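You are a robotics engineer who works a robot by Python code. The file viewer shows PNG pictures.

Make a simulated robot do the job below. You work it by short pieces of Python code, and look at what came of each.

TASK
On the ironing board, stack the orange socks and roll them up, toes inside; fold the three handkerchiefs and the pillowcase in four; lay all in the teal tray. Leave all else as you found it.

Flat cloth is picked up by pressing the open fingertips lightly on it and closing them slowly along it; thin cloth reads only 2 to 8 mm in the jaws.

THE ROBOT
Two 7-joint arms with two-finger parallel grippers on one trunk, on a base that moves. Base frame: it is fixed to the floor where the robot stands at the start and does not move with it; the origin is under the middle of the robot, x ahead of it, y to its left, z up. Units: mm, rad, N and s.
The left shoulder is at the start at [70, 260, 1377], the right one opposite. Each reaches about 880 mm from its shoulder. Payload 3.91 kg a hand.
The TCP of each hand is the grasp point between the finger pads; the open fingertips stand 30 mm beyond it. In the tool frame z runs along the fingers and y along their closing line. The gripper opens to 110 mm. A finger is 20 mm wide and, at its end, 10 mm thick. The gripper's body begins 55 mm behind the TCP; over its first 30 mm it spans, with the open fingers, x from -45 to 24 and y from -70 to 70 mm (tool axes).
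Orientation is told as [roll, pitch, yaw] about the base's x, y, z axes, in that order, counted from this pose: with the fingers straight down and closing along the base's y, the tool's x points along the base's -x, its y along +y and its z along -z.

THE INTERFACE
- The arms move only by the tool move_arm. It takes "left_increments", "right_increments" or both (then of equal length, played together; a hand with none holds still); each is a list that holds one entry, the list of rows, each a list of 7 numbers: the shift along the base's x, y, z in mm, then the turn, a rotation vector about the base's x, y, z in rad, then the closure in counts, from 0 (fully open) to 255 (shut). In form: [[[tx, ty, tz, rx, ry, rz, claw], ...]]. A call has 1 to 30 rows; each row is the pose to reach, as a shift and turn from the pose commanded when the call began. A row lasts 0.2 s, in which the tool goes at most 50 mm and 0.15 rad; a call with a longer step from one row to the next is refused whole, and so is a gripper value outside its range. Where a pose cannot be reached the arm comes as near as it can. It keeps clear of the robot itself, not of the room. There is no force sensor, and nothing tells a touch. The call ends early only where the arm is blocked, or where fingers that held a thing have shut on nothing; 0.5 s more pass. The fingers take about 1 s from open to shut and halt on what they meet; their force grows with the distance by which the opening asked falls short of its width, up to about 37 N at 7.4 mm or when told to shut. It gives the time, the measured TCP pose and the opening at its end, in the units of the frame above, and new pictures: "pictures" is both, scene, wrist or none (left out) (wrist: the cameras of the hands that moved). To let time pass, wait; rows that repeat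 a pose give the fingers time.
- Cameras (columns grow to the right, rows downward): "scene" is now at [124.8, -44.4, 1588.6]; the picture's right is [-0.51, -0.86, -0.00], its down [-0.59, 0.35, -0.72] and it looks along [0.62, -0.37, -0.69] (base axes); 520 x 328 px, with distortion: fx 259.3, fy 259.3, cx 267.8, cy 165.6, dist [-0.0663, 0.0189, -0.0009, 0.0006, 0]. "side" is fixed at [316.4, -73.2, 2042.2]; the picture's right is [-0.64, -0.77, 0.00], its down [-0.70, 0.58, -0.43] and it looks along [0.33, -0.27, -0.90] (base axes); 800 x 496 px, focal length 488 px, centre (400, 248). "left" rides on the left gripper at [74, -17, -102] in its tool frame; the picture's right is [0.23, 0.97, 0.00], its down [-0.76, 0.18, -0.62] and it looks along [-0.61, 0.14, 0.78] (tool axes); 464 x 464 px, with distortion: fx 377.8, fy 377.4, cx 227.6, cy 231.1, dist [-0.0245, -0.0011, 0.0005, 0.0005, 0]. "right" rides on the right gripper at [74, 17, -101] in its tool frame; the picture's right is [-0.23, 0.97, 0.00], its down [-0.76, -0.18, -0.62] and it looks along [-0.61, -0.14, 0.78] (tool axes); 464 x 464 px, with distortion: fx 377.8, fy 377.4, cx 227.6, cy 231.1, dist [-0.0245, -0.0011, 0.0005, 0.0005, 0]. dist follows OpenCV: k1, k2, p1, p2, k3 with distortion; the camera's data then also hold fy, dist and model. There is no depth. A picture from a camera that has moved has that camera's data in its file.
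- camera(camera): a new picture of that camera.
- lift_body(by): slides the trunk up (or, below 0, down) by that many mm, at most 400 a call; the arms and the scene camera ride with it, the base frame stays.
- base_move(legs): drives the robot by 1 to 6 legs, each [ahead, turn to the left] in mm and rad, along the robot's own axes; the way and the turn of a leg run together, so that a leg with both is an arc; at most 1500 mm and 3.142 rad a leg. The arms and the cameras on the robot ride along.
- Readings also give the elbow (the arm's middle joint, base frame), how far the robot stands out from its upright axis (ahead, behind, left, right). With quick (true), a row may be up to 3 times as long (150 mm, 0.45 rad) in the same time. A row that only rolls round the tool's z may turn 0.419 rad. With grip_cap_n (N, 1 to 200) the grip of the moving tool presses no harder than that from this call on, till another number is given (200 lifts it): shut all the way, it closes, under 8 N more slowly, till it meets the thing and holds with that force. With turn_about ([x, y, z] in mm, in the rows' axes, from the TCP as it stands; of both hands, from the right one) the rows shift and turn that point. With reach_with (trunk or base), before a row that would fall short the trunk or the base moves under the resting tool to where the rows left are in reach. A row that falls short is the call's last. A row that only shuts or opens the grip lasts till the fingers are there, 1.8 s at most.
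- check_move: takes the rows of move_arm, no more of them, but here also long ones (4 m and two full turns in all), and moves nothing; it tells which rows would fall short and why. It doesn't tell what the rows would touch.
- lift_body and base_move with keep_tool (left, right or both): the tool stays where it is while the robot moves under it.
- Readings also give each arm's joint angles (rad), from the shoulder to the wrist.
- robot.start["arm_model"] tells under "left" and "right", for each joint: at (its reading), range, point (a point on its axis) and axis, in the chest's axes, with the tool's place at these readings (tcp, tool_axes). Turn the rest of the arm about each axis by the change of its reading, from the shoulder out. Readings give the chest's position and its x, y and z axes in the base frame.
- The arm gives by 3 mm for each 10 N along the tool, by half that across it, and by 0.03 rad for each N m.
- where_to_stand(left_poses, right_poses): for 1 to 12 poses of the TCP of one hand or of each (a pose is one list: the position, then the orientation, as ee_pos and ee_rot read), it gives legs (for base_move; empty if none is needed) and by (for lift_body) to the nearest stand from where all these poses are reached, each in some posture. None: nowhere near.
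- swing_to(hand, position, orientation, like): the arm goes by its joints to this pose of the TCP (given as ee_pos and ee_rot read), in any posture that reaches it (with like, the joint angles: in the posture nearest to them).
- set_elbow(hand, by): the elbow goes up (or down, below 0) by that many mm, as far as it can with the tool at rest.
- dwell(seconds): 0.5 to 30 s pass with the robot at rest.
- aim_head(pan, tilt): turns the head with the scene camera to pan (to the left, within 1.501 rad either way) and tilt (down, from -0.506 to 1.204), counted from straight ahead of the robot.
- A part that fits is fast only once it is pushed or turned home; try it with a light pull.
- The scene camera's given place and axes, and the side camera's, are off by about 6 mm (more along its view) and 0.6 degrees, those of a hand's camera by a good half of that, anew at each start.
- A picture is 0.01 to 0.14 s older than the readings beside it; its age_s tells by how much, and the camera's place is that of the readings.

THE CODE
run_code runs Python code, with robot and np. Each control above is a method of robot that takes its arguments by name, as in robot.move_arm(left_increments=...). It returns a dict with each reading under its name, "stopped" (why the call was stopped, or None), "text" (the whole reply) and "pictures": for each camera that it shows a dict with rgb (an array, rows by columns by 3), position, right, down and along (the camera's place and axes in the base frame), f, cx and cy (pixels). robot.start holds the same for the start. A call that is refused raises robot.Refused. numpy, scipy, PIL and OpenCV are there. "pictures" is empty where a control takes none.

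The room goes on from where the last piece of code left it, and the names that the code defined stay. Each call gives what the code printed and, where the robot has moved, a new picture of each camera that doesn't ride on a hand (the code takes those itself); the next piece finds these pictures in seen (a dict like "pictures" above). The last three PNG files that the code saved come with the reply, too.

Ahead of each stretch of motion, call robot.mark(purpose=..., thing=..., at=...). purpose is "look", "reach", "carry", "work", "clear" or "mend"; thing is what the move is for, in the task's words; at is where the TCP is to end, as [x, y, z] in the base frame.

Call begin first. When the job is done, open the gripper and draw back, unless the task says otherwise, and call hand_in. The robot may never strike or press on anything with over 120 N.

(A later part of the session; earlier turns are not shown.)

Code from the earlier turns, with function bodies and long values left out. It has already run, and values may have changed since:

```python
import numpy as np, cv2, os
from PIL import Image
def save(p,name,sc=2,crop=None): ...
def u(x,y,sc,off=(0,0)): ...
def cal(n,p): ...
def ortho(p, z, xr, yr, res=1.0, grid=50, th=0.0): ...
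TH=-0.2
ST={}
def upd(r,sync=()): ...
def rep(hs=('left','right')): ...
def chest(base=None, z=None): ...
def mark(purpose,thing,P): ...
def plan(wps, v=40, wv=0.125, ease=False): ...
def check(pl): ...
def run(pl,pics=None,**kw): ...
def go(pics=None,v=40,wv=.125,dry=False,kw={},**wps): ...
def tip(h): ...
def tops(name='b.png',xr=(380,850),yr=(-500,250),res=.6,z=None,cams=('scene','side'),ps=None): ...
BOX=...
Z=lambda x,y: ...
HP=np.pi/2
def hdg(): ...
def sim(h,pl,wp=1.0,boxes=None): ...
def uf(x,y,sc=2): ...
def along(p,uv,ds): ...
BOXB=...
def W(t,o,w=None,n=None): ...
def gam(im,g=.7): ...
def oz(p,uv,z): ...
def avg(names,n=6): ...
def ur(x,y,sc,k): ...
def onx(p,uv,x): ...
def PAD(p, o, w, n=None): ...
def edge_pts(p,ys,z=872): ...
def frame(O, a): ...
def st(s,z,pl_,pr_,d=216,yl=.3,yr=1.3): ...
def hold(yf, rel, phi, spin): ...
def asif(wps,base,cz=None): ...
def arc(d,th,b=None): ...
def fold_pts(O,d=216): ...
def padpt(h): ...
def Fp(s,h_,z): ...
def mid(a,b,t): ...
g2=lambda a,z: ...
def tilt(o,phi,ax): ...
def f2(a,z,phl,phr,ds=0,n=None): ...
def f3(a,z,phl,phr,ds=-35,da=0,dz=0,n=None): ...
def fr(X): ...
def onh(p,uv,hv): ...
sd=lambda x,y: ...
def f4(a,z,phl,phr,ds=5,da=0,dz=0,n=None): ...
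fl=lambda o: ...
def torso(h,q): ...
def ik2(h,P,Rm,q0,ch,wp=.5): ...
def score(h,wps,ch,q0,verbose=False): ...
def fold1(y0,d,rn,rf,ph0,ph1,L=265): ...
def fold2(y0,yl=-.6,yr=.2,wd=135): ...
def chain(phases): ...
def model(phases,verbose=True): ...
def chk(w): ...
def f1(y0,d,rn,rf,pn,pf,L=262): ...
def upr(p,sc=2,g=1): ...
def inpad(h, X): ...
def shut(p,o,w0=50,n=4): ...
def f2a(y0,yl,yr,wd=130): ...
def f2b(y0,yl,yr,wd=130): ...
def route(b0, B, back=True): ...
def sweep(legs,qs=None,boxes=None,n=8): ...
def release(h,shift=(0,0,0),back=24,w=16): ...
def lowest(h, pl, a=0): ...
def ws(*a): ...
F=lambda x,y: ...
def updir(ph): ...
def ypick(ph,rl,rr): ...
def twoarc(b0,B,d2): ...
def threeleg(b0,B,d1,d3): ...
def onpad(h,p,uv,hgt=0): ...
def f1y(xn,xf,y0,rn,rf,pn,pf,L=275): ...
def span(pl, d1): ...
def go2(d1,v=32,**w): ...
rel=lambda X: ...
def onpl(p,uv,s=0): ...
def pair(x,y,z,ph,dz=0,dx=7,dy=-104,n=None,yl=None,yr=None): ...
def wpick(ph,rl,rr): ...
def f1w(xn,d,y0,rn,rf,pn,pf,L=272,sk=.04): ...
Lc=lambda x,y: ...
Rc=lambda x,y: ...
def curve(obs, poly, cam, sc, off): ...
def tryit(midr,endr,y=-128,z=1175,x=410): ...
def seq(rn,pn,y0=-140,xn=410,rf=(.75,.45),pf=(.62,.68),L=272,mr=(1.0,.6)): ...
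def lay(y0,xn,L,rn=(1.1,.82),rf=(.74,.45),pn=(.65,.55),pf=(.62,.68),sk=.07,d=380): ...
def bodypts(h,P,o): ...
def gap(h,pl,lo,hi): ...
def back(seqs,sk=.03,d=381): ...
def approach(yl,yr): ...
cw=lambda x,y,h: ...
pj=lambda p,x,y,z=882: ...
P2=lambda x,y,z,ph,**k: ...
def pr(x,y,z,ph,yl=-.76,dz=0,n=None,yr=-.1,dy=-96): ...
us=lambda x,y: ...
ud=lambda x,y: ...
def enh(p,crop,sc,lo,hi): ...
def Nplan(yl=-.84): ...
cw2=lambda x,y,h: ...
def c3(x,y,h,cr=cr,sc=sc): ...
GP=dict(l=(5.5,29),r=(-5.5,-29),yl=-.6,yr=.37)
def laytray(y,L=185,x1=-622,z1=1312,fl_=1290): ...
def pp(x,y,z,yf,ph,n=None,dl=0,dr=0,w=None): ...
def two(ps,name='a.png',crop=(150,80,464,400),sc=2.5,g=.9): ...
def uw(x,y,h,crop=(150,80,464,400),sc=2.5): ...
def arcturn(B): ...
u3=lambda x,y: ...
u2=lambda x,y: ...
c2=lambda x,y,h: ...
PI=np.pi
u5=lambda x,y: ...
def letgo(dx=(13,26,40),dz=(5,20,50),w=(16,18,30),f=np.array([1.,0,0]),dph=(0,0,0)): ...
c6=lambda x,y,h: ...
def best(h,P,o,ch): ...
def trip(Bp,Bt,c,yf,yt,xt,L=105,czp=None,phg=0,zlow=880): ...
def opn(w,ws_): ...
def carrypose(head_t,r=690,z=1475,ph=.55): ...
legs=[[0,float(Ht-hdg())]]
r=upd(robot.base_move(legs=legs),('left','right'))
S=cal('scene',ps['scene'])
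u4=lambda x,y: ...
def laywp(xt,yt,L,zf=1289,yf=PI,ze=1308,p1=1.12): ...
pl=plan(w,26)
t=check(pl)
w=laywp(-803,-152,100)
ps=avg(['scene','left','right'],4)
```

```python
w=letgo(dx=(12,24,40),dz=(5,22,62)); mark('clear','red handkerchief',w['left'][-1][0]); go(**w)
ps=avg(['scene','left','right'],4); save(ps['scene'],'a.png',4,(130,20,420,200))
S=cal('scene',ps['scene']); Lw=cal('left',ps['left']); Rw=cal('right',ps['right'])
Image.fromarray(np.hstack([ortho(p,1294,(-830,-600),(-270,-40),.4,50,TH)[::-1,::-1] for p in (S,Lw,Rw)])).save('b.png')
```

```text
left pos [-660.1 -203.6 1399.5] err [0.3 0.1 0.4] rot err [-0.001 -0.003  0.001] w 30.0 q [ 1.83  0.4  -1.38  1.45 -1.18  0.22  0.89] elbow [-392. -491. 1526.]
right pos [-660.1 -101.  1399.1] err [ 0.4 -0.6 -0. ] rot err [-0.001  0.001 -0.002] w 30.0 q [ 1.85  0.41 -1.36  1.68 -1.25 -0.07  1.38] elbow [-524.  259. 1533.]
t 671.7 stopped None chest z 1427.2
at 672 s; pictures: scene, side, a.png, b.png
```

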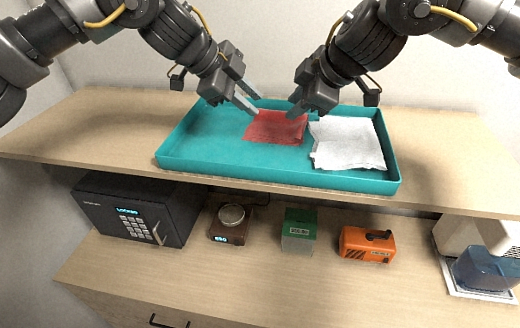

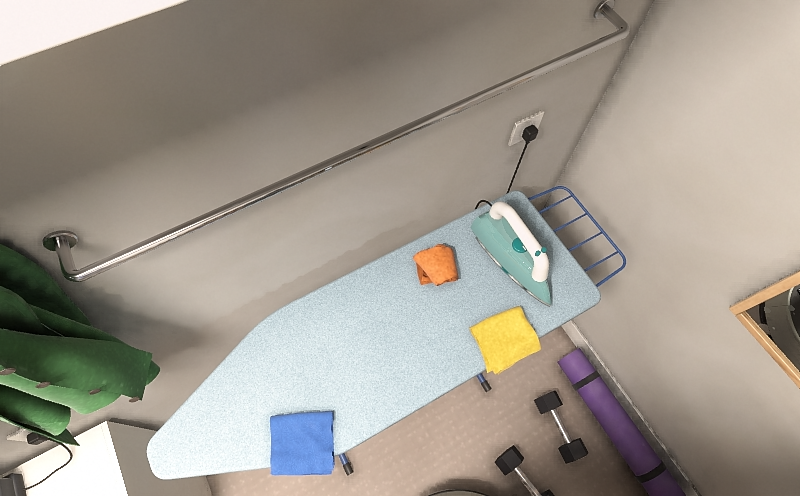

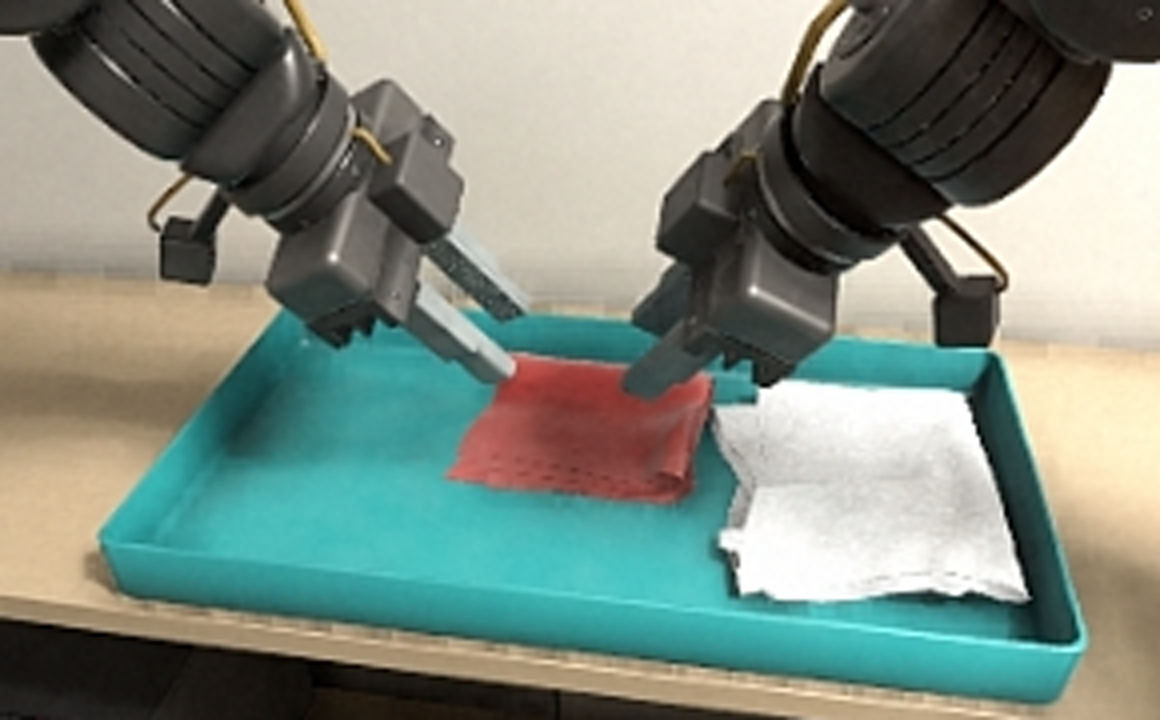

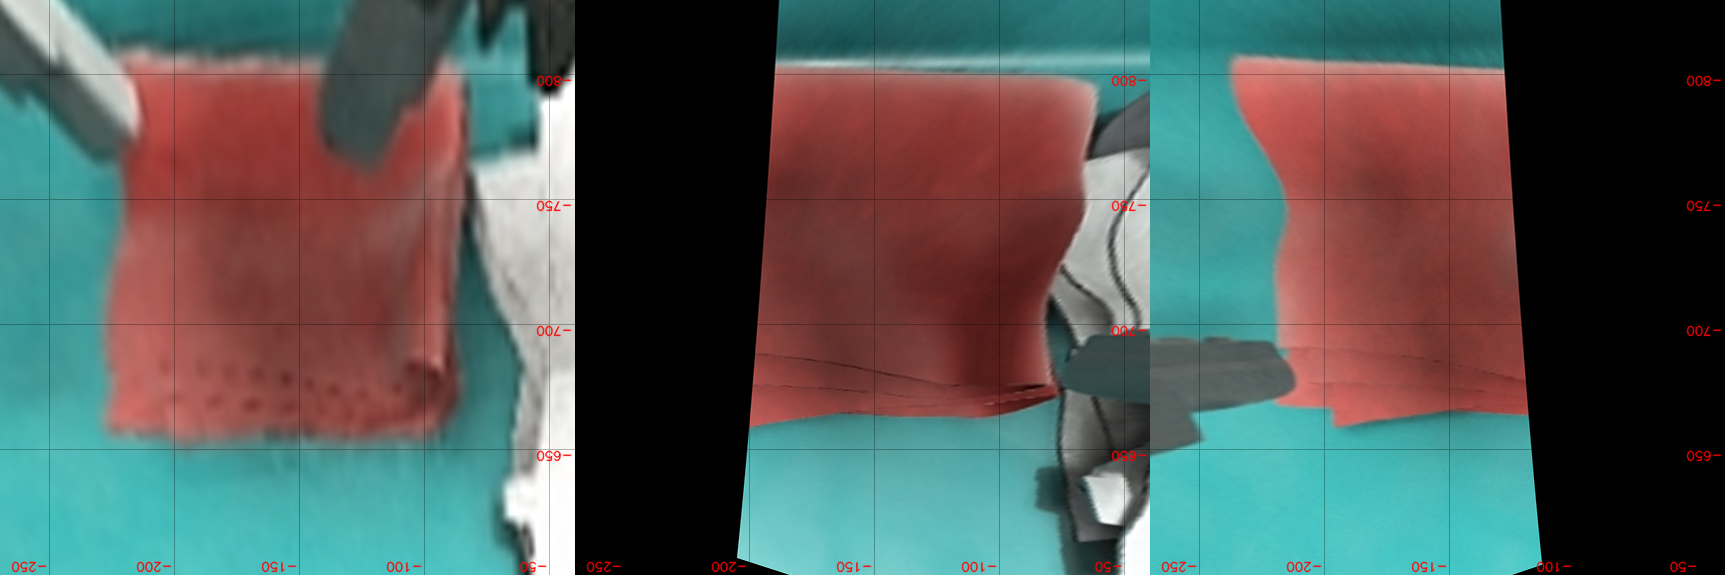

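```python
cz=ST['chest position'][2]
GP.update(l=(0,36),r=(0,-36),yl=-.5,yr=.58)
for Bp in ((-40,260,-.25),(-30,300,-.3)):
    ph=trip(Bp,(-50,-70,-2.85),(446,162),-.385,-294,-803,L=100); print(Bp,chk(chain(ph))[:220])
c,_=chest(); h0=hdg()
def tdt(B,back,k=0):
    # turn, drive, turn; k of each turn is folded into the drive as an arc
    d=np.array(B[:2])-chest()[0][:2]; a=np.arctan2(*(-d if back else d)[::-1]); h0=hdg(); t1=(a-h0+PI)%(2*PI)-PI; t2=(B[2]-a+PI)%(2*PI)-PI
    th=k*np.sign(t1)*min(abs(t1),abs(t2)) if t1*t2>0 else 0; L=np.linalg.norm(d)*(th/np.sin(th) if th else 1)
    return [x for x in ([0,float(t1-th)],[float(-L if back else L),float(2*th)],[0,float(t2-th)]) if abs(x[0])>1 or abs(x[1])>.02]
for k in (0,.5,1):
    legs=tdt((-40,260,-.25),True,k); print(np.round(legs,2).tolist()); sweep(legs,n=16)
```

```text
(-40, 260, -0.25) every row is in reach
(-30, 300, -0.3) every row is in reach
[[0.0, 1.36], [-302.77, 0.0], [0.0, 1.36]]
end [-40.   260.    -0.25] {'shelf': (73, 'right'), 'tray': (35, 'right'), 'dehum': (364, 'right'), 'bwall': (204, 'right'), 'board': (476, 'right'), 'iron': (422, 'left'), 'rail': (147, 'left'), 'wall': (225, 'left'), 'coat': (42, 'left'), 'side': (180, 'left'), 'plug': (613, 'left')}
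[[0.0, 0.68], [-327.26, 1.36], [0.0, 0.68]]
end [-40.   260.    -0.25] {'shelf': (73, 'right'), 'tray': (35, 'right'), 'dehum': (358, 'right'), 'bwall': (201, 'right'), 'board': (476, 'right'), 'iron': (410, 'left'), 'rail': (147, 'left'), 'wall': (225, 'left'), 'coat': (42, 'left'), 'side': (244, 'left'), 'plug': (615, 'left')}
[[-420.14, 2.71]]
end [-39.42 259.98  -0.25] {'shelf': (73, 'right'), 'tray': (35, 'right'), 'dehum': (380, 'right'), 'bwall': (237, 'right'), 'board': (476, 'right'), 'iron': (366, 'left'), 'rail': (134, 'left'), 'wall': (208, 'left'), 'coat': (17, 'left'), 'side': (282, 'left'), 'plug': (545, 'left')}
at 672 s; pictures: scene, side
```

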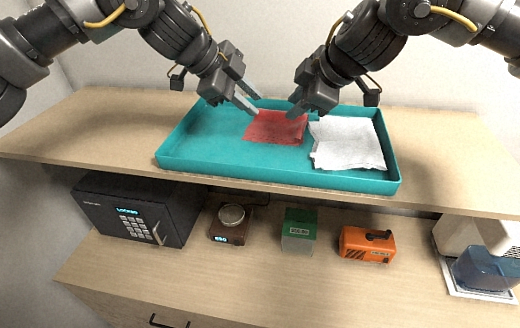

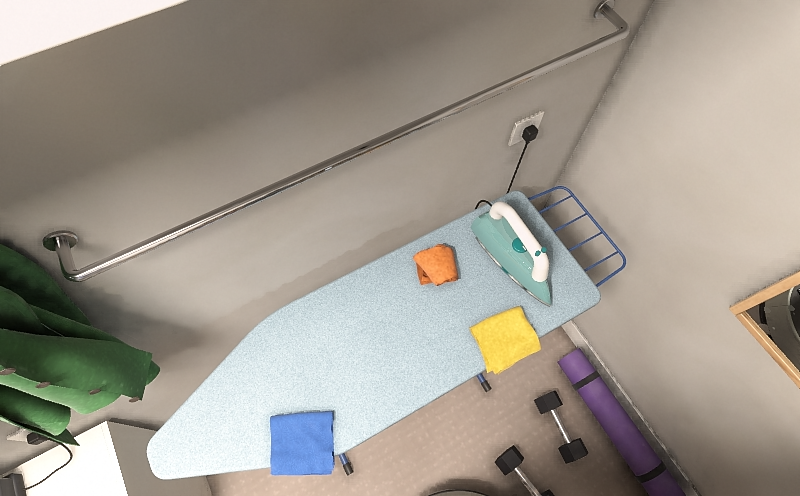

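```python
legs=tdt((-40,260,-.27),True,.5)
mark('reach','blue handkerchief',(435,205,882))
r=upd(robot.base_move(legs=legs),('left','right')); print(r['stopped'],chest()[0].round(),hdg(),tip('left').round(),tip('right').round())
ps=avg(['scene','side'],4); tops('b.png',(360,620),(20,280),.35,ps=ps)
```

```text
None [ -42.  256. 1427.] -0.267 [ 581.  117. 1377.] [ 551.   53. 1376.]
at 679 s; pictures: scene, side, b.png
```

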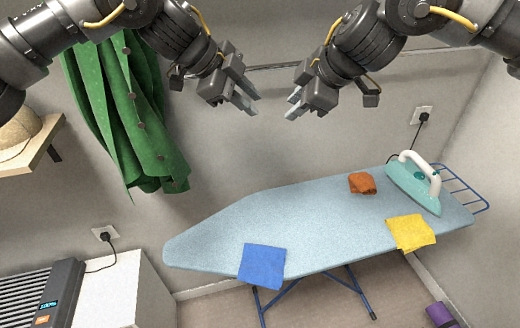

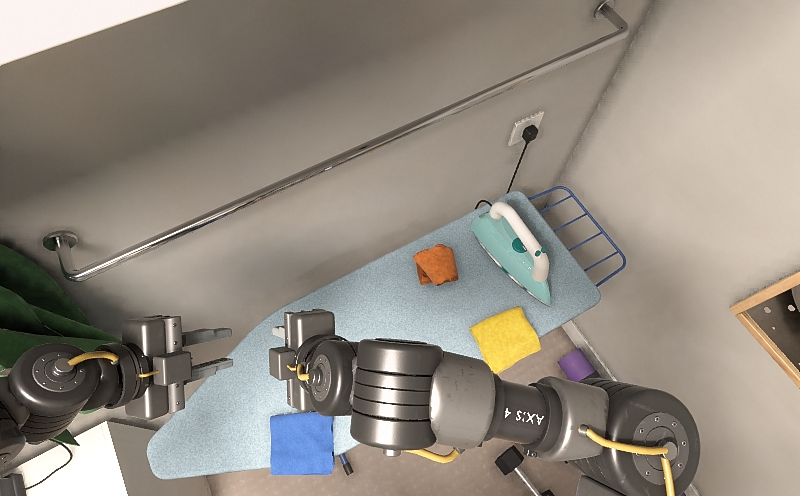

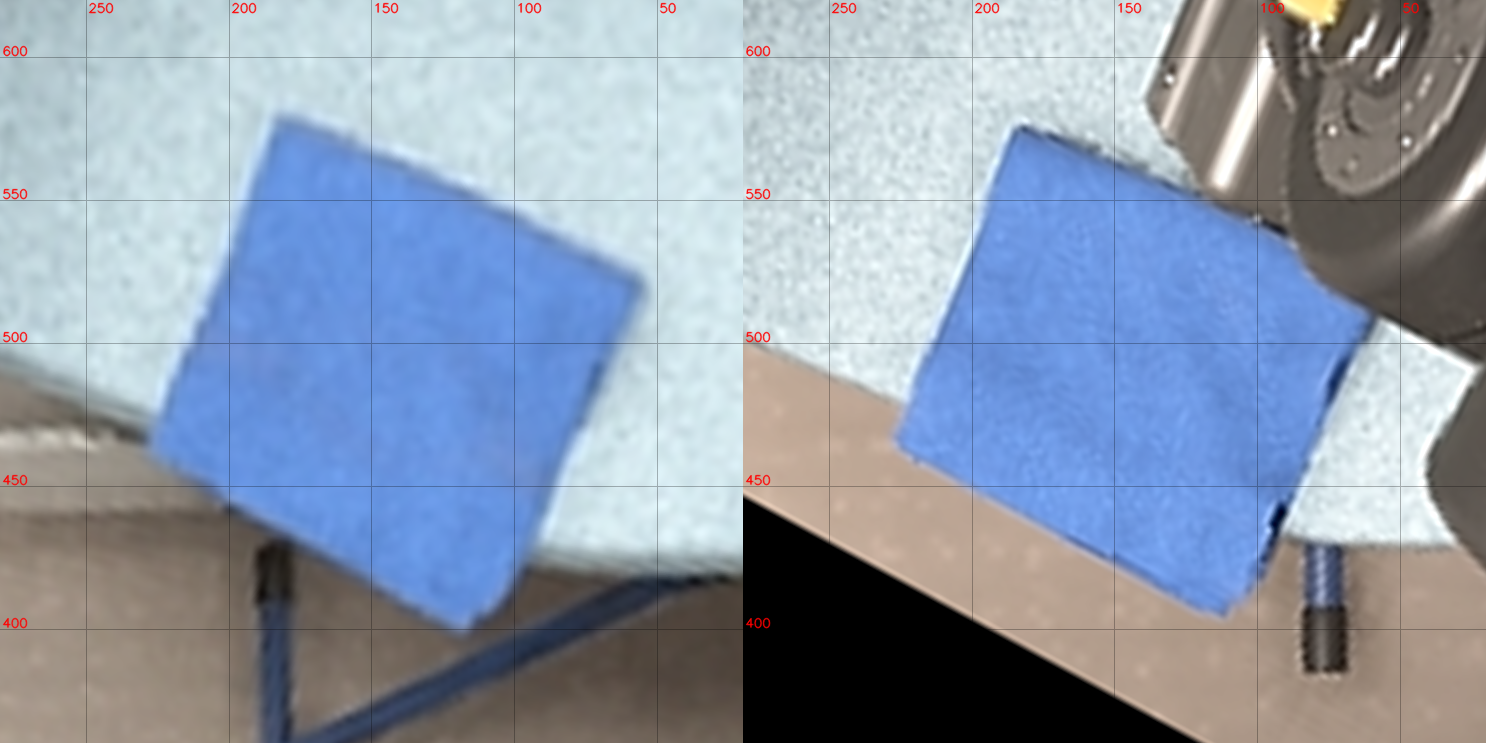

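```python
def descend(c,yf,zc=880,back=40,wide=18,phg=0,wop=58):
    f=np.array([np.cos(yf),np.sin(yf)]); l=np.array([-f[1],f[0],0]); c=np.array(c,float); h=hdg(); hf=np.array([np.cos(h),np.sin(h)]); B=chest()[0][:2]; yf_=h+(yf-h+PI)%(2*PI)-PI
    dn=opn(ws(pp(*(B+675*hf),1255,h,.6),pp(*((B+650*hf+c+130*f)/2),1090,(h+yf_)/2,.15),pp(*(c+5*f),992,yf_,0),pp(*(c-(back+2)*f),935,yf_,phg/2),pp(*(c-back*f),zc,yf_,phg)),(36,44,52,wop,wop))
    for k_,s in (('left',1),('right',-1)):
        for k in (3,4): x=dn[k_][k]; dn[k_][k]=(x[0]+s*wide*l,)+x[1:]
    return dn
GP.update(l=(0,35.5),r=(0,-35.5),yl=-.5,yr=.56)
dn=descend((446.5,163),-.385); pl=plan(dn,46,.14); t=check(pl); print(len(pl['left']),t)
for h in pl: sim(h,pl,boxes={k:v for k,v in {**BOXB,**BOX}.items() if k!='board'})
if t=='every row is in reach':
    run(pl); rep(); ps=avg(['left','right'],4); two(ps,'c.png',(130,100,464,380),2.6)
```

```text
19 every row is in reach
left model end q [ 0.19  0.43 -1.4   1.19  0.83  0.36 -0.84] err 0.0 clear {'iron': 589, 'rail': 135, 'wall': 223, 'coat': 56, 'side': 999, 'plug': 772, 'shelf': 586, 'tray': 693, 'dehum': 706, 'bwall': 941} elbow [ 199.  592. 1077.]
right model end q [ 0.09  0.16 -1.29  1.12  0.89  0.29 -1.05] err 0.0 clear {'iron': 363, 'rail': 156, 'wall': 243, 'coat': 257, 'side': 581, 'plug': 642, 'shelf': 435, 'tray': 446, 'dehum': 670, 'bwall': 804} elbow [ -11.  -53. 1051.]
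left pos [411.7 252.1 879.4] err [ 1.2  1.3 -0.6] rot err [ 0.001 -0.002  0.001] w 57.7 q [ 0.39  0.39 -1.9   1.07  1.2   0.12 -0.57] elbow [ 249.  567. 1089.]
right pos [361.2 124.8 880.3] err [1.4 1.6 0.3] rot err [-0.003 -0.003  0.002] w 58.1 q [ 0.25  0.15 -1.7   1.    1.19  0.05 -0.8 ] elbow [  37.  -61. 1059.]
t 684.2 stopped None chest z 1427.0
at 684 s; pictures: scene, side, c.png
```

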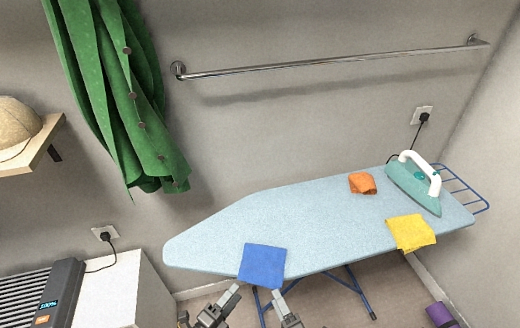

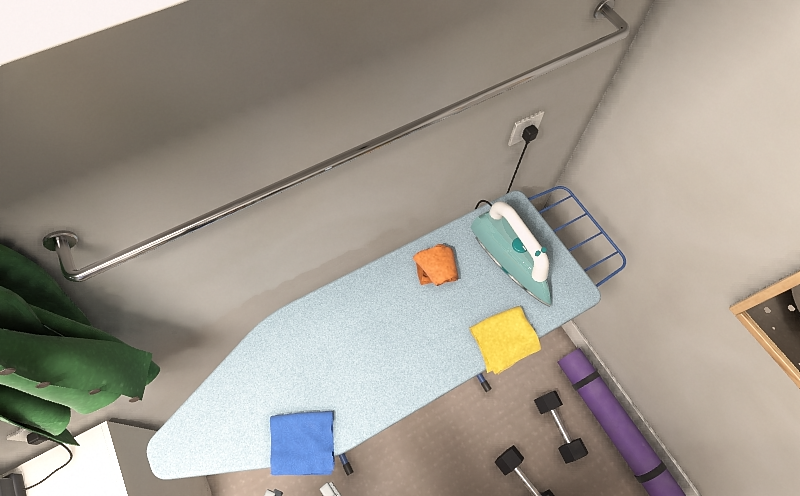

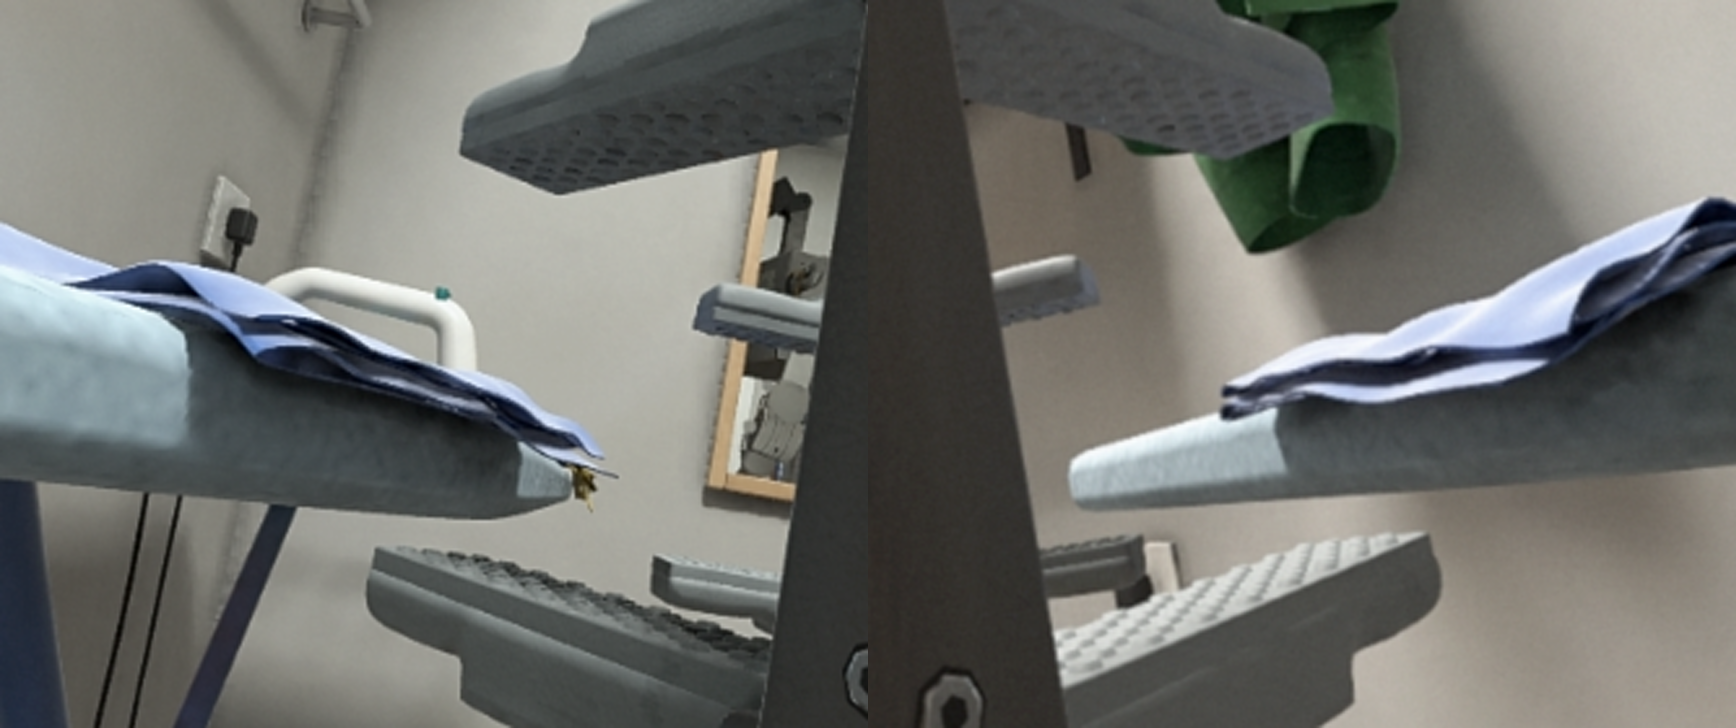

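```python
import inspect
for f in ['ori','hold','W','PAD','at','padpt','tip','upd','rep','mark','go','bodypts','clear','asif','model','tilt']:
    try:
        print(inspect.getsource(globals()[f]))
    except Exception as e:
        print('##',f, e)
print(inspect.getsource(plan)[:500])
print(BOX,BOXB)
rep(('left','right'))
ps=avg(('left','right'),3); two(ps,'a.png')
pt=tops('b.png')
```

```text
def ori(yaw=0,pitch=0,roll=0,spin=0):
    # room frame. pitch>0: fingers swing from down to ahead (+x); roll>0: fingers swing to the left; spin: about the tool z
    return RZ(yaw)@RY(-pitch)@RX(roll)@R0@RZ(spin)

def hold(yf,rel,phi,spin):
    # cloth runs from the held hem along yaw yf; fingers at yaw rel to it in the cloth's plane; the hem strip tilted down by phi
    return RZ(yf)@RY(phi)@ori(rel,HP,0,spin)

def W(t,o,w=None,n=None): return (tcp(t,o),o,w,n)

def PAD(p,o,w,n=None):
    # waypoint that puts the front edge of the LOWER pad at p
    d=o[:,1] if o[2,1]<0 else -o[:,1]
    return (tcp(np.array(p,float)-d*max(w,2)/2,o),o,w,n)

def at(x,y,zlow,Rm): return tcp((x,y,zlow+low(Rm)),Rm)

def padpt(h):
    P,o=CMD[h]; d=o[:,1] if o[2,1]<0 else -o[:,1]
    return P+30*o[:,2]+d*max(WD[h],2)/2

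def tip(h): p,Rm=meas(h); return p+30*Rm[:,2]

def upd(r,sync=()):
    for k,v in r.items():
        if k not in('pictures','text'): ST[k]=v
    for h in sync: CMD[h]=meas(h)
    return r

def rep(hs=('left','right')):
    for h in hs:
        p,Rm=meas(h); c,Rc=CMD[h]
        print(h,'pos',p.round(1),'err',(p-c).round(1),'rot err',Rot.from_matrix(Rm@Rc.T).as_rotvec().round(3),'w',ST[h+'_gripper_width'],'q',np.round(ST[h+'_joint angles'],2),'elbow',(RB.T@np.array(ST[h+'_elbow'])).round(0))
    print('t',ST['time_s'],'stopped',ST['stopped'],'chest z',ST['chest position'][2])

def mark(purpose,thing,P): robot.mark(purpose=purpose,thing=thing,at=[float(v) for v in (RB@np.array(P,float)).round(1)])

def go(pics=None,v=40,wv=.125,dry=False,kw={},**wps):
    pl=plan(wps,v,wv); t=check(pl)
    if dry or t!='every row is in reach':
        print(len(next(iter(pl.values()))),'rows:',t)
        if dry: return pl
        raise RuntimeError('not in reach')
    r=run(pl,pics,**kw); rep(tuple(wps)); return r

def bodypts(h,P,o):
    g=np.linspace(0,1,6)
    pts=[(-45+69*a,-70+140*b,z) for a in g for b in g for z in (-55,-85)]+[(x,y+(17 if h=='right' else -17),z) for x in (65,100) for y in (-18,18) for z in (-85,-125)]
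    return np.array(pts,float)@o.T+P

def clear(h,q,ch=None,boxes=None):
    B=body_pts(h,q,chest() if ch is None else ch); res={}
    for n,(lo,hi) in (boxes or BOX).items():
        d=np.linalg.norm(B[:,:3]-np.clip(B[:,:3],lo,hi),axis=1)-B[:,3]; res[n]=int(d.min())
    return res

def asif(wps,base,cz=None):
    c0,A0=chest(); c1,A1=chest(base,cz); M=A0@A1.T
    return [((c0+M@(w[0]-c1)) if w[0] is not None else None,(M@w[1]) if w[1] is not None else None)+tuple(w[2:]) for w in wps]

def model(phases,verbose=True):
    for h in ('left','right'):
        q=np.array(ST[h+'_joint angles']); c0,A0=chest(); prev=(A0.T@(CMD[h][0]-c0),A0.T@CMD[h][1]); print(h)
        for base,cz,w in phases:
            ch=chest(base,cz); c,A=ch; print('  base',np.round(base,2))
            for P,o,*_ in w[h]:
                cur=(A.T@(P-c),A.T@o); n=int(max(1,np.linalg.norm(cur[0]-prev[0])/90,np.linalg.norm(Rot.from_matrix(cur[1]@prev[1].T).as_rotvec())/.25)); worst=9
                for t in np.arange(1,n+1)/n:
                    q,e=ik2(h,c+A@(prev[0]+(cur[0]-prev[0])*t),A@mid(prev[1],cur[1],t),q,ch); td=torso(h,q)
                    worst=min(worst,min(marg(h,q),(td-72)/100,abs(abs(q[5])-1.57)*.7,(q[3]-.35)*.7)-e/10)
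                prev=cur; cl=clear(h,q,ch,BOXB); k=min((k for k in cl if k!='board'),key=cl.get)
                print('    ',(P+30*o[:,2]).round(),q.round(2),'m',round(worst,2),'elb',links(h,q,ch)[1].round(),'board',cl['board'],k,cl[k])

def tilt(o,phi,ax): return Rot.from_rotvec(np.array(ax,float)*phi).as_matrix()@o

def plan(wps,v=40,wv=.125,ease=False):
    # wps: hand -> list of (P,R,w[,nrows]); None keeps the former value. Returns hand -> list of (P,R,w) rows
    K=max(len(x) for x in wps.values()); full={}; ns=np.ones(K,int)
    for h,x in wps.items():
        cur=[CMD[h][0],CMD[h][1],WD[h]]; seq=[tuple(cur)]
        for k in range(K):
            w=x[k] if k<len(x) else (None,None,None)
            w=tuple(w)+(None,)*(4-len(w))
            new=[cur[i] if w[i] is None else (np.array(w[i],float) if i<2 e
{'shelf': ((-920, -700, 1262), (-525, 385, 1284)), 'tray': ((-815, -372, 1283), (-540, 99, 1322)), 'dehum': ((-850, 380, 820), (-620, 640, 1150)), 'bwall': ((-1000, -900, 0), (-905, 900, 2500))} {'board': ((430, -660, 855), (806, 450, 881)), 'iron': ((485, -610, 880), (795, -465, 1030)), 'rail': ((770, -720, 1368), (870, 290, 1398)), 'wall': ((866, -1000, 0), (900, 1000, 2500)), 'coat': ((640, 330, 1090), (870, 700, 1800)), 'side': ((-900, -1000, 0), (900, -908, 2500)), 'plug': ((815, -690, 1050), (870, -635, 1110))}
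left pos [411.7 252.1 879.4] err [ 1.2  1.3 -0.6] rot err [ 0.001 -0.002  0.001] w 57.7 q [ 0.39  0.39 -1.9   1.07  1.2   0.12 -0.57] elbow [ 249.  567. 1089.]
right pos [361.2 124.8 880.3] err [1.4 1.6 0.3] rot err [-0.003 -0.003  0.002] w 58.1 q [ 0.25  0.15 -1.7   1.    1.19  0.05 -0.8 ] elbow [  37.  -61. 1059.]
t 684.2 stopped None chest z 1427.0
at 684 s; pictures: a.png, b.png
```

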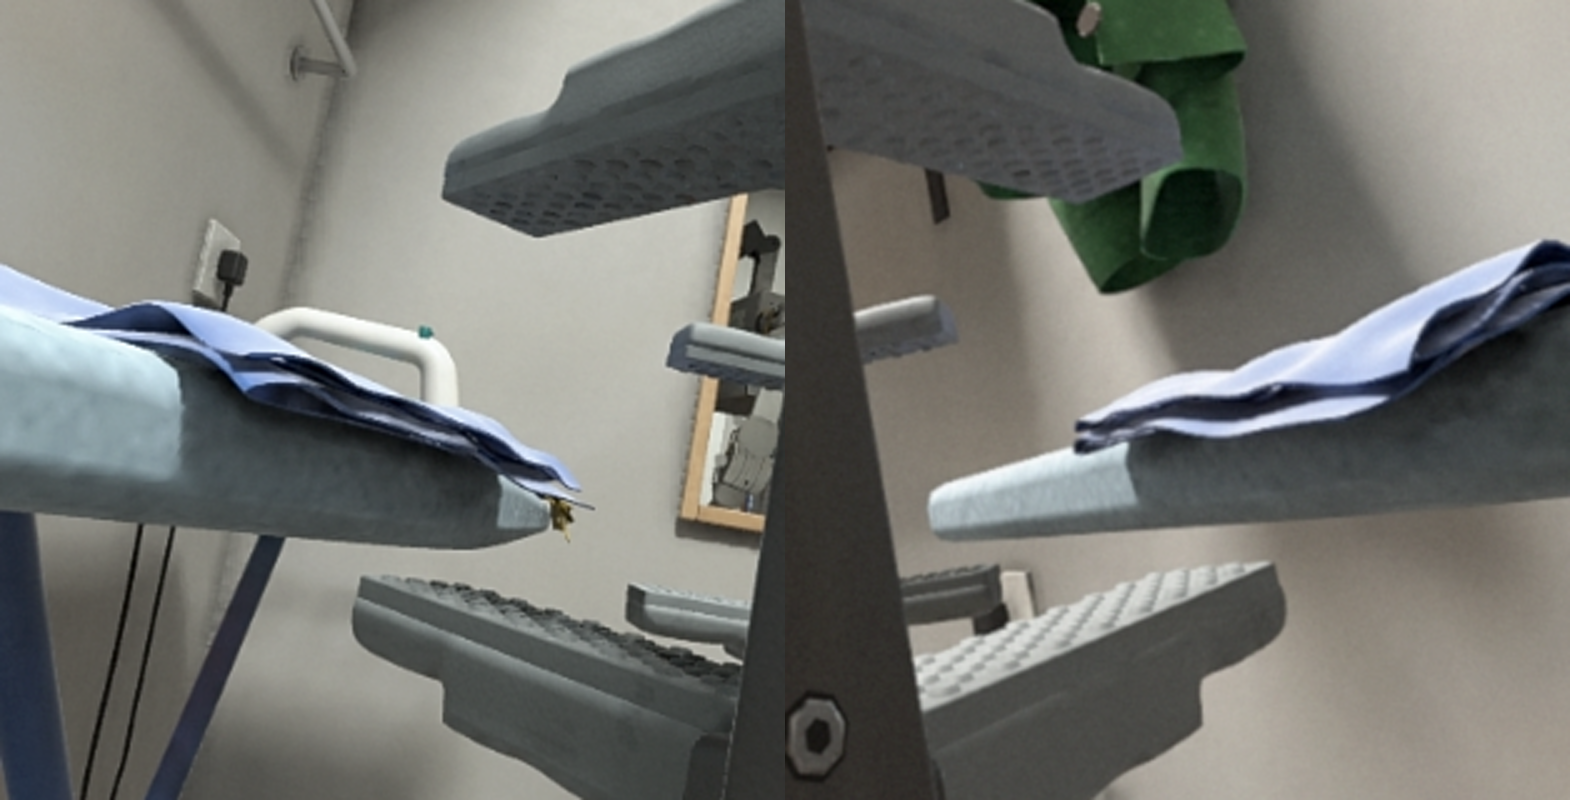

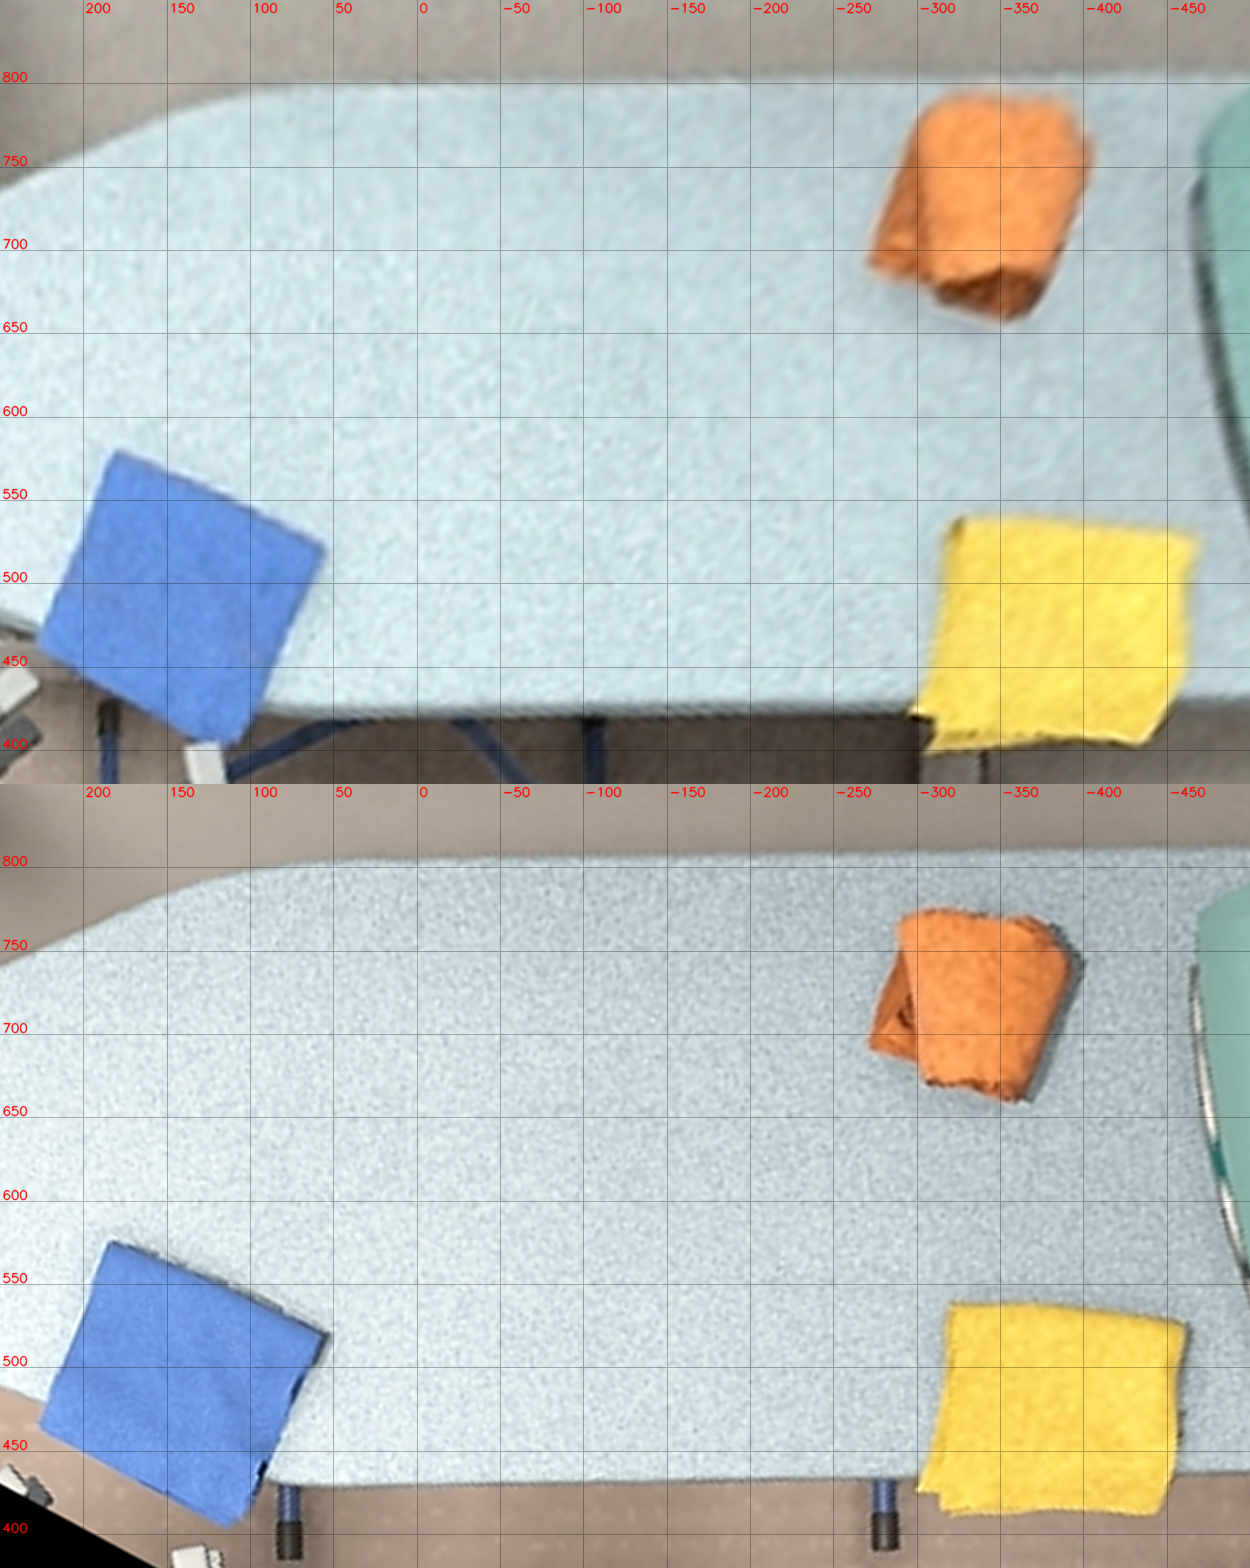

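```python
oL=hold(-.385,-.5,0,HP); oR=hold(-.385,.56,0,-HP)
pL=(459,196); pR=(432,130)
mark('reach','blue handkerchief',(425,175,881))
w={'left':[PAD((*pL,854),oL,56,3)]+shut((*pL,881),oL,n=4),'right':[PAD((*pR,854),oR,56,3)]+shut((*pR,881),oR,n=4)}
r=go(pics='wrist',**w)
two(r['pictures'],'a.png')
```

```text
left pos [441.5 220.3 881.6] err [ 1.5  1.1 -0.4] rot err [-0.004 -0.003  0.001] w 3.0 q [ 0.42  0.32 -1.85  0.98  1.13  0.12 -0.53] elbow [ 259.  539. 1088.]
right pos [403.9 126.  882.2] err [1.5 1.2 0.2] rot err [0.002 0.    0.004] w 3.0 q [ 0.3   0.1  -1.65  0.91  1.11  0.06 -0.75] elbow [  61.  -48. 1064.]
t 687.3 stopped None chest z 1427.0
at 687 s; pictures: scene, side, a.png
```

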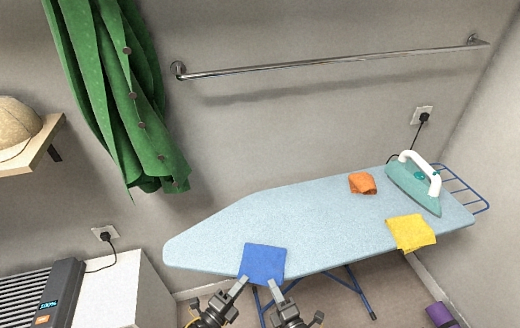

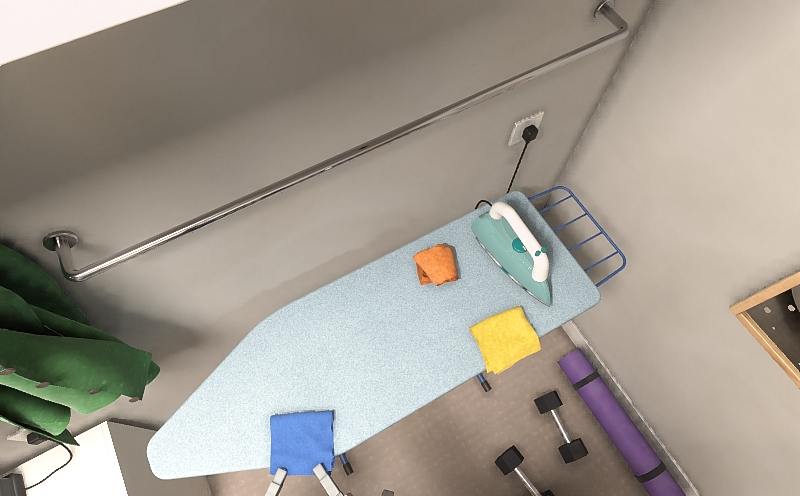

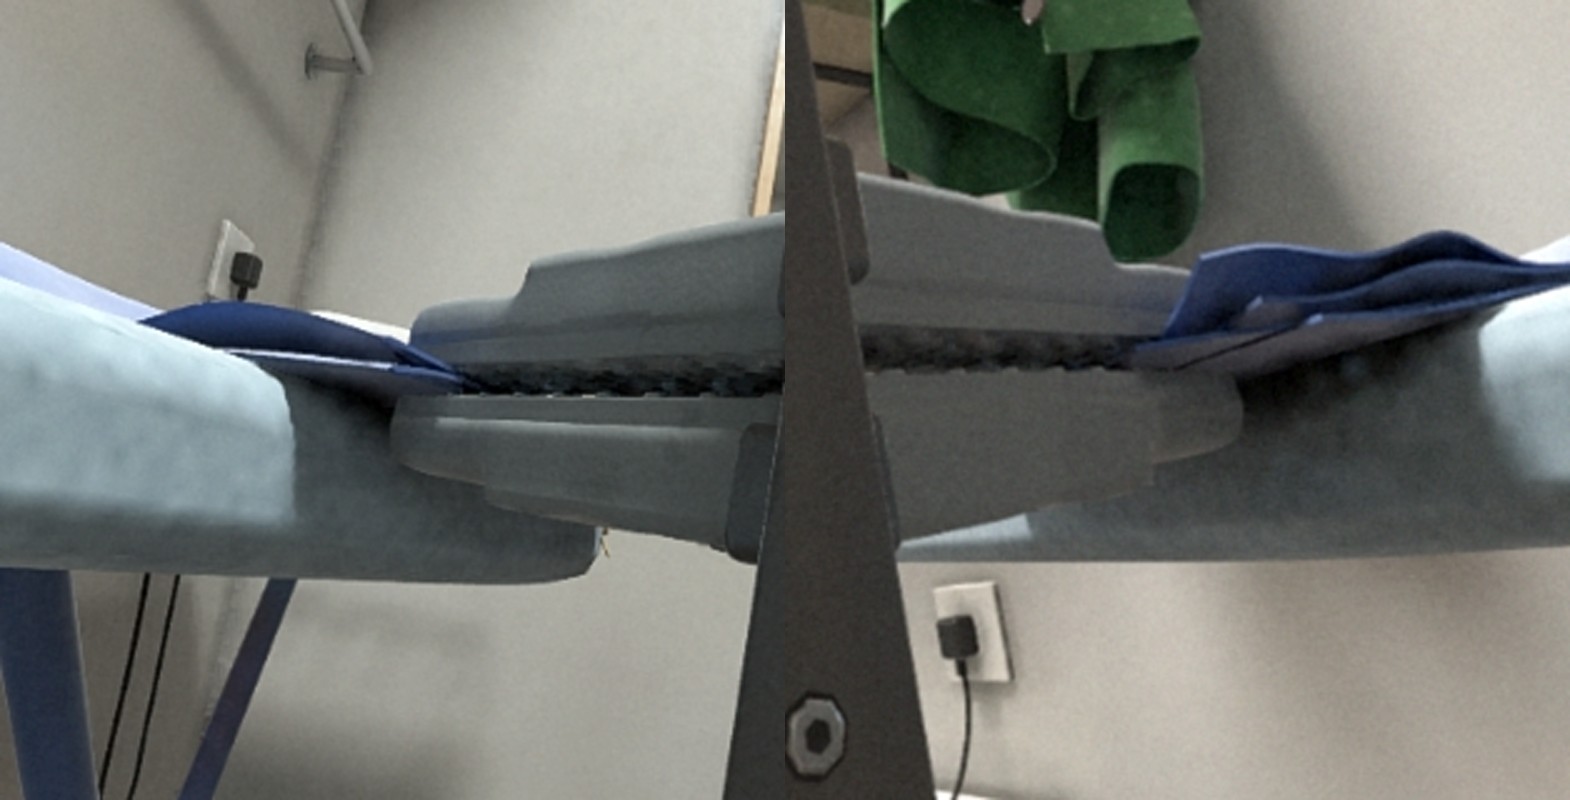

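```python
yf=-.385; c=np.array([445.5,163.]); f=np.array([np.cos(yf),np.sin(yf)])
B=chest()[0][:2]; h_=hdg(); hf=np.array([np.cos(h_),np.sin(h_)])
Ht=-2.85
up=ws(pp(*(c+12*f),960,yf,.05),pp(*(c+80*f),1070,yf,.1),pp(*((B+680*hf)*.7+.3*(c+90*f)),1280,(yf+h_)/2,.25),carrypose(Ht))
Bt=(-50,-70,Ht)
lay=laywp(-803,-294,100)
print(chk(up))
print(chk(chain([((B[0],B[1],h_),1427,up),(Bt,1427,lay)])))
model([((B[0],B[1],h_),1427,up),(Bt,1427,lay)])
for h in ('left','right'):
    print(h,[ (x[0]+30*x[1][:,2]).round().tolist() for x in up[h]])
    pl={h:[(x[0],x[1],3) for x in lay[h]]}
    print('end wall',gap(h,pl,(-815,-380,1283),(-540,-365,1322)),'near rim',gap(h,pl,(-549,-372,1283),(-540,99,1322)),'red',gap(h,pl,(-797,-225,1283),(-660,-87,1305)))
print(tdt(Bt,False,.5))
```

```text
every row is in reach
every row is in reach
left
  base [-41.71 255.61  -0.27]
     [470. 191. 960.] [ 0.51  0.52 -1.77  1.5   0.95 -0.06 -0.78] m 0.51 elb [ 295.  599. 1124.] board 16 coat 220
     [ 533.  166. 1070.] [ 0.68  0.61 -1.58  1.78  0.66 -0.31 -0.77] m 0.73 elb [ 344.  618. 1172.] board 125 coat 114
     [ 600.  126. 1280.] [ 1.15  0.61 -1.3   2.   -0.17 -0.82 -0.09] m 0.51 elb [ 436.  594. 1300.] board 349 coat 68
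     [ 643.  104. 1475.] [ 1.78  0.48 -1.23  1.5  -0.94 -0.07  0.5 ] m 0.52 elb [ 461.  541. 1509.] board 552 coat 38
  base [-50.   -70.    -2.85]
     [-789. -330. 1434.] [ 1.76  0.35 -1.36  1.09 -0.82  0.11  0.28] m 0.52 elb [-357. -538. 1502.] board 663 side 312
     [-790. -330. 1385.] [ 1.72  0.33 -1.41  1.06 -0.82  0.14  0.29] m 0.5 elb [-363. -533. 1487.] board 663 side 316
     [-758. -330. 1349.] [ 1.75  0.34 -1.49  1.1  -0.91  0.22  0.41] m 0.53 elb [-360. -536. 1495.] board 663 side 313
     [-725. -330. 1324.] [ 1.81  0.32 -1.63  1.1  -0.97  0.38  0.54] m 0.49 elb [-360. -529. 1514.] board 663 side 321
     [-699. -330. 1308.] [ 1.83  0.35 -1.69  1.19 -0.96  0.42  0.63] m 0.5 elb [-352. -539. 1518.] board 663 side 310
right
  base [-41.71 255.61  -0.27]
     [443. 126. 960.] [ 0.34  0.27 -1.56  1.44  1.   -0.14 -1.03] m 0.47 elb [  58. -114. 1075.] board 39 coat 294
     [ 506.  100. 1070.] [ 0.48  0.35 -1.39  1.76  0.8  -0.45 -1.1 ] m 0.67 elb [  97. -159. 1105.] board 127 coat 258
     [ 577.   58. 1280.] [ 0.95  0.48 -1.05  2.01 -0.2  -0.95 -0.27] m 0.43 elb [ 198. -237. 1237.] board 348 rail 189
     [ 605.   43. 1475.] [ 1.95  0.34 -1.39  1.72 -1.24 -0.57  1.28] m 0.22 elb [ 260. -196. 1567.] board 560 rail 177
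  base [-50.   -70.    -2.85]
     [-789. -258. 1434.] [ 1.83  0.29 -1.45  1.42 -0.98 -0.52  0.96] m 0.49 elb [-557.  132. 1527.] board 769 side 642
     [-790. -258. 1385.] [ 1.79  0.3  -1.5   1.42 -0.93 -0.48  0.99] m 0.53 elb [-562.  133. 1509.] board 769 side 642
     [-758. -258. 1349.] [ 1.81  0.29 -1.56  1.45 -0.98 -0.35  1.17] m 0.48 elb [-560.  131. 1515.] board 769 side 642
     [-725. -258. 1324.] [ 1.85  0.28 -1.63  1.47 -1.   -0.17  1.33] m 0.47 elb [-557.  129. 1527.] board 769 side 642
     [-699. -258. 1308.] [ 1.86  0.29 -1.67  1.53 -0.98 -0.12  1.44] m 0.49 elb [-556.  131. 1531.] board 769 side 642
left [[470.0, 191.0, 960.0], [533.0, 166.0, 1070.0], [600.0, 126.0, 1280.0], [643.0, 104.0, 1475.0]]
end wall [88, 47, 29, 23, 16] near rim [156, 130, 103, 82, 58] red [162, 134, 127, 132, 133]
right [[443.0, 126.0, 960.0], [506.0, 100.0, 1070.0], [577.0, 58.0, 1280.0], [605.0, 43.0, 1475.0]]
end wall [155, 131, 124, 123, 120] near rim [156, 131, 103, 82, 59] red [102, 61, 41, 39, 30]
[[0, -0.7023626843870466], [348.0667925321477, -1.2537582104086356], [0, -0.6268791052043178]]
at 687 s; pictures: scene, side
```

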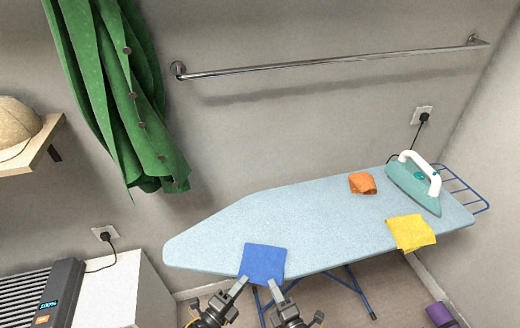

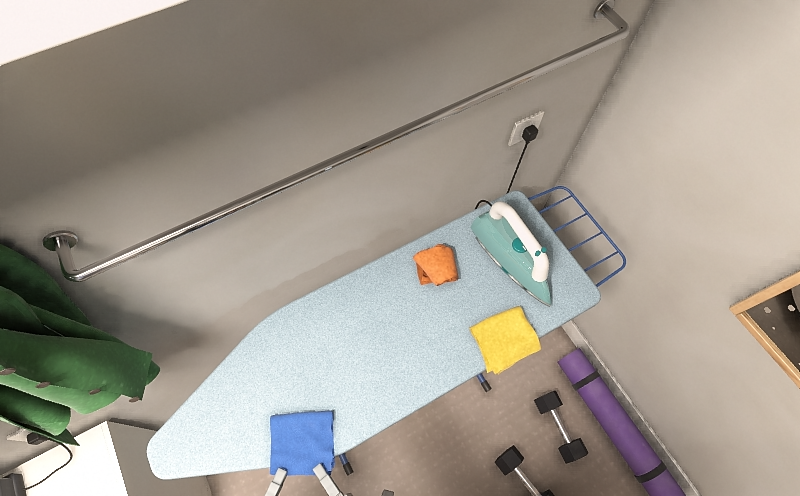

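```python
cp=B+680*np.array([np.cos(h_-.035),np.sin(h_-.035)])
up=ws(pp(*(c+12*f),960,yf,.05),pp(*(c+80*f),1070,yf,.1),pp(*((B+670*hf)*.6+.4*(c+90*f)),1280,(yf+h_)/2,.25),pp(*cp,1475,h_+(PI-Ht%(2*PI)),.55))
up['left'][0]=up['left'][0][:3]+(4,); up['right'][0]=up['right'][0][:3]+(4,)
model([((B[0],B[1],h_),1427,up)])
mark('carry','blue handkerchief',(*cp,1475))
r=go(pics='wrist',v=42,wv=.13,**up)
two(r['pictures'],'a.png')
legs=tdt(Bt,False,.5); print(legs); sweep(legs,n=12)
```

```text
left
  base [-41.71 255.61  -0.27]
     [470. 191. 960.] [ 0.51  0.52 -1.77  1.5   0.95 -0.06 -0.78] m 0.51 elb [ 295.  599. 1124.] board 16 coat 220
     [ 533.  166. 1070.] [ 0.68  0.61 -1.58  1.78  0.66 -0.31 -0.77] m 0.73 elb [ 344.  618. 1172.] board 125 coat 114
     [ 586.  133. 1280.] [ 1.14  0.63 -1.31  2.06 -0.15 -0.86 -0.09] m 0.45 elb [ 434.  602. 1301.] board 349 coat 77
     [ 626.   83. 1475.] [ 1.8   0.45 -1.27  1.53 -0.92 -0.1   0.56] m 0.55 elb [ 461.  530. 1517.] board 556 coat 60
right
  base [-41.71 255.61  -0.27]
     [443. 126. 960.] [ 0.34  0.27 -1.56  1.44  1.   -0.14 -1.03] m 0.47 elb [  58. -114. 1075.] board 39 coat 294
     [ 506.  100. 1070.] [ 0.48  0.35 -1.39  1.76  0.8  -0.45 -1.1 ] m 0.67 elb [  97. -159. 1105.] board 127 coat 258
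     [ 563.   65. 1280.] [ 0.93  0.49 -1.06  2.06 -0.18 -1.   -0.29] m 0.4 elb [ 195. -237. 1233.] board 348 rail 202
     [ 589.   23. 1475.] [ 1.97  0.4  -1.41  1.8  -1.24 -0.55  1.31] m 0.22 elb [ 244. -217. 1571.] board 560 rail 191
left pos [ 616.4  108.9 1488.6] err [ 1.5  1.4 -0.2] rot err [-0.003  0.002 -0.004] w 3.0 q [ 1.96  0.47 -1.57  1.57 -0.7  -0.01  0.68] elbow [ 448.  543. 1560.]
right pos [ 563.6   22.6 1487.8] err [ 1.8  1.4 -0.5] rot err [ 0.003  0.002 -0.002] w 3.0 q [ 1.92  0.39 -1.33  1.79 -1.29 -0.57  1.29] elbow [ 251. -214. 1558.]
t 692.7 stopped None chest z 1427.3
[[0, -0.7023626843870466], [348.0667925321477, -1.2537582104086356], [0, -0.6268791052043178]]
end [-50.   -70.    -2.85] {'shelf': (157, 'left'), 'tray': (119, 'left'), 'dehum': (399, 'right'), 'bwall': (174, 'right'), 'board': (510, 'left'), 'iron': (460, 'left'), 'rail': (153, 'left'), 'wall': (214, 'left'), 'coat': (62, 'left'), 'side': (197, 'left'), 'plug': (631, 'left')}
at 693 s; pictures: scene, side, a.png
```

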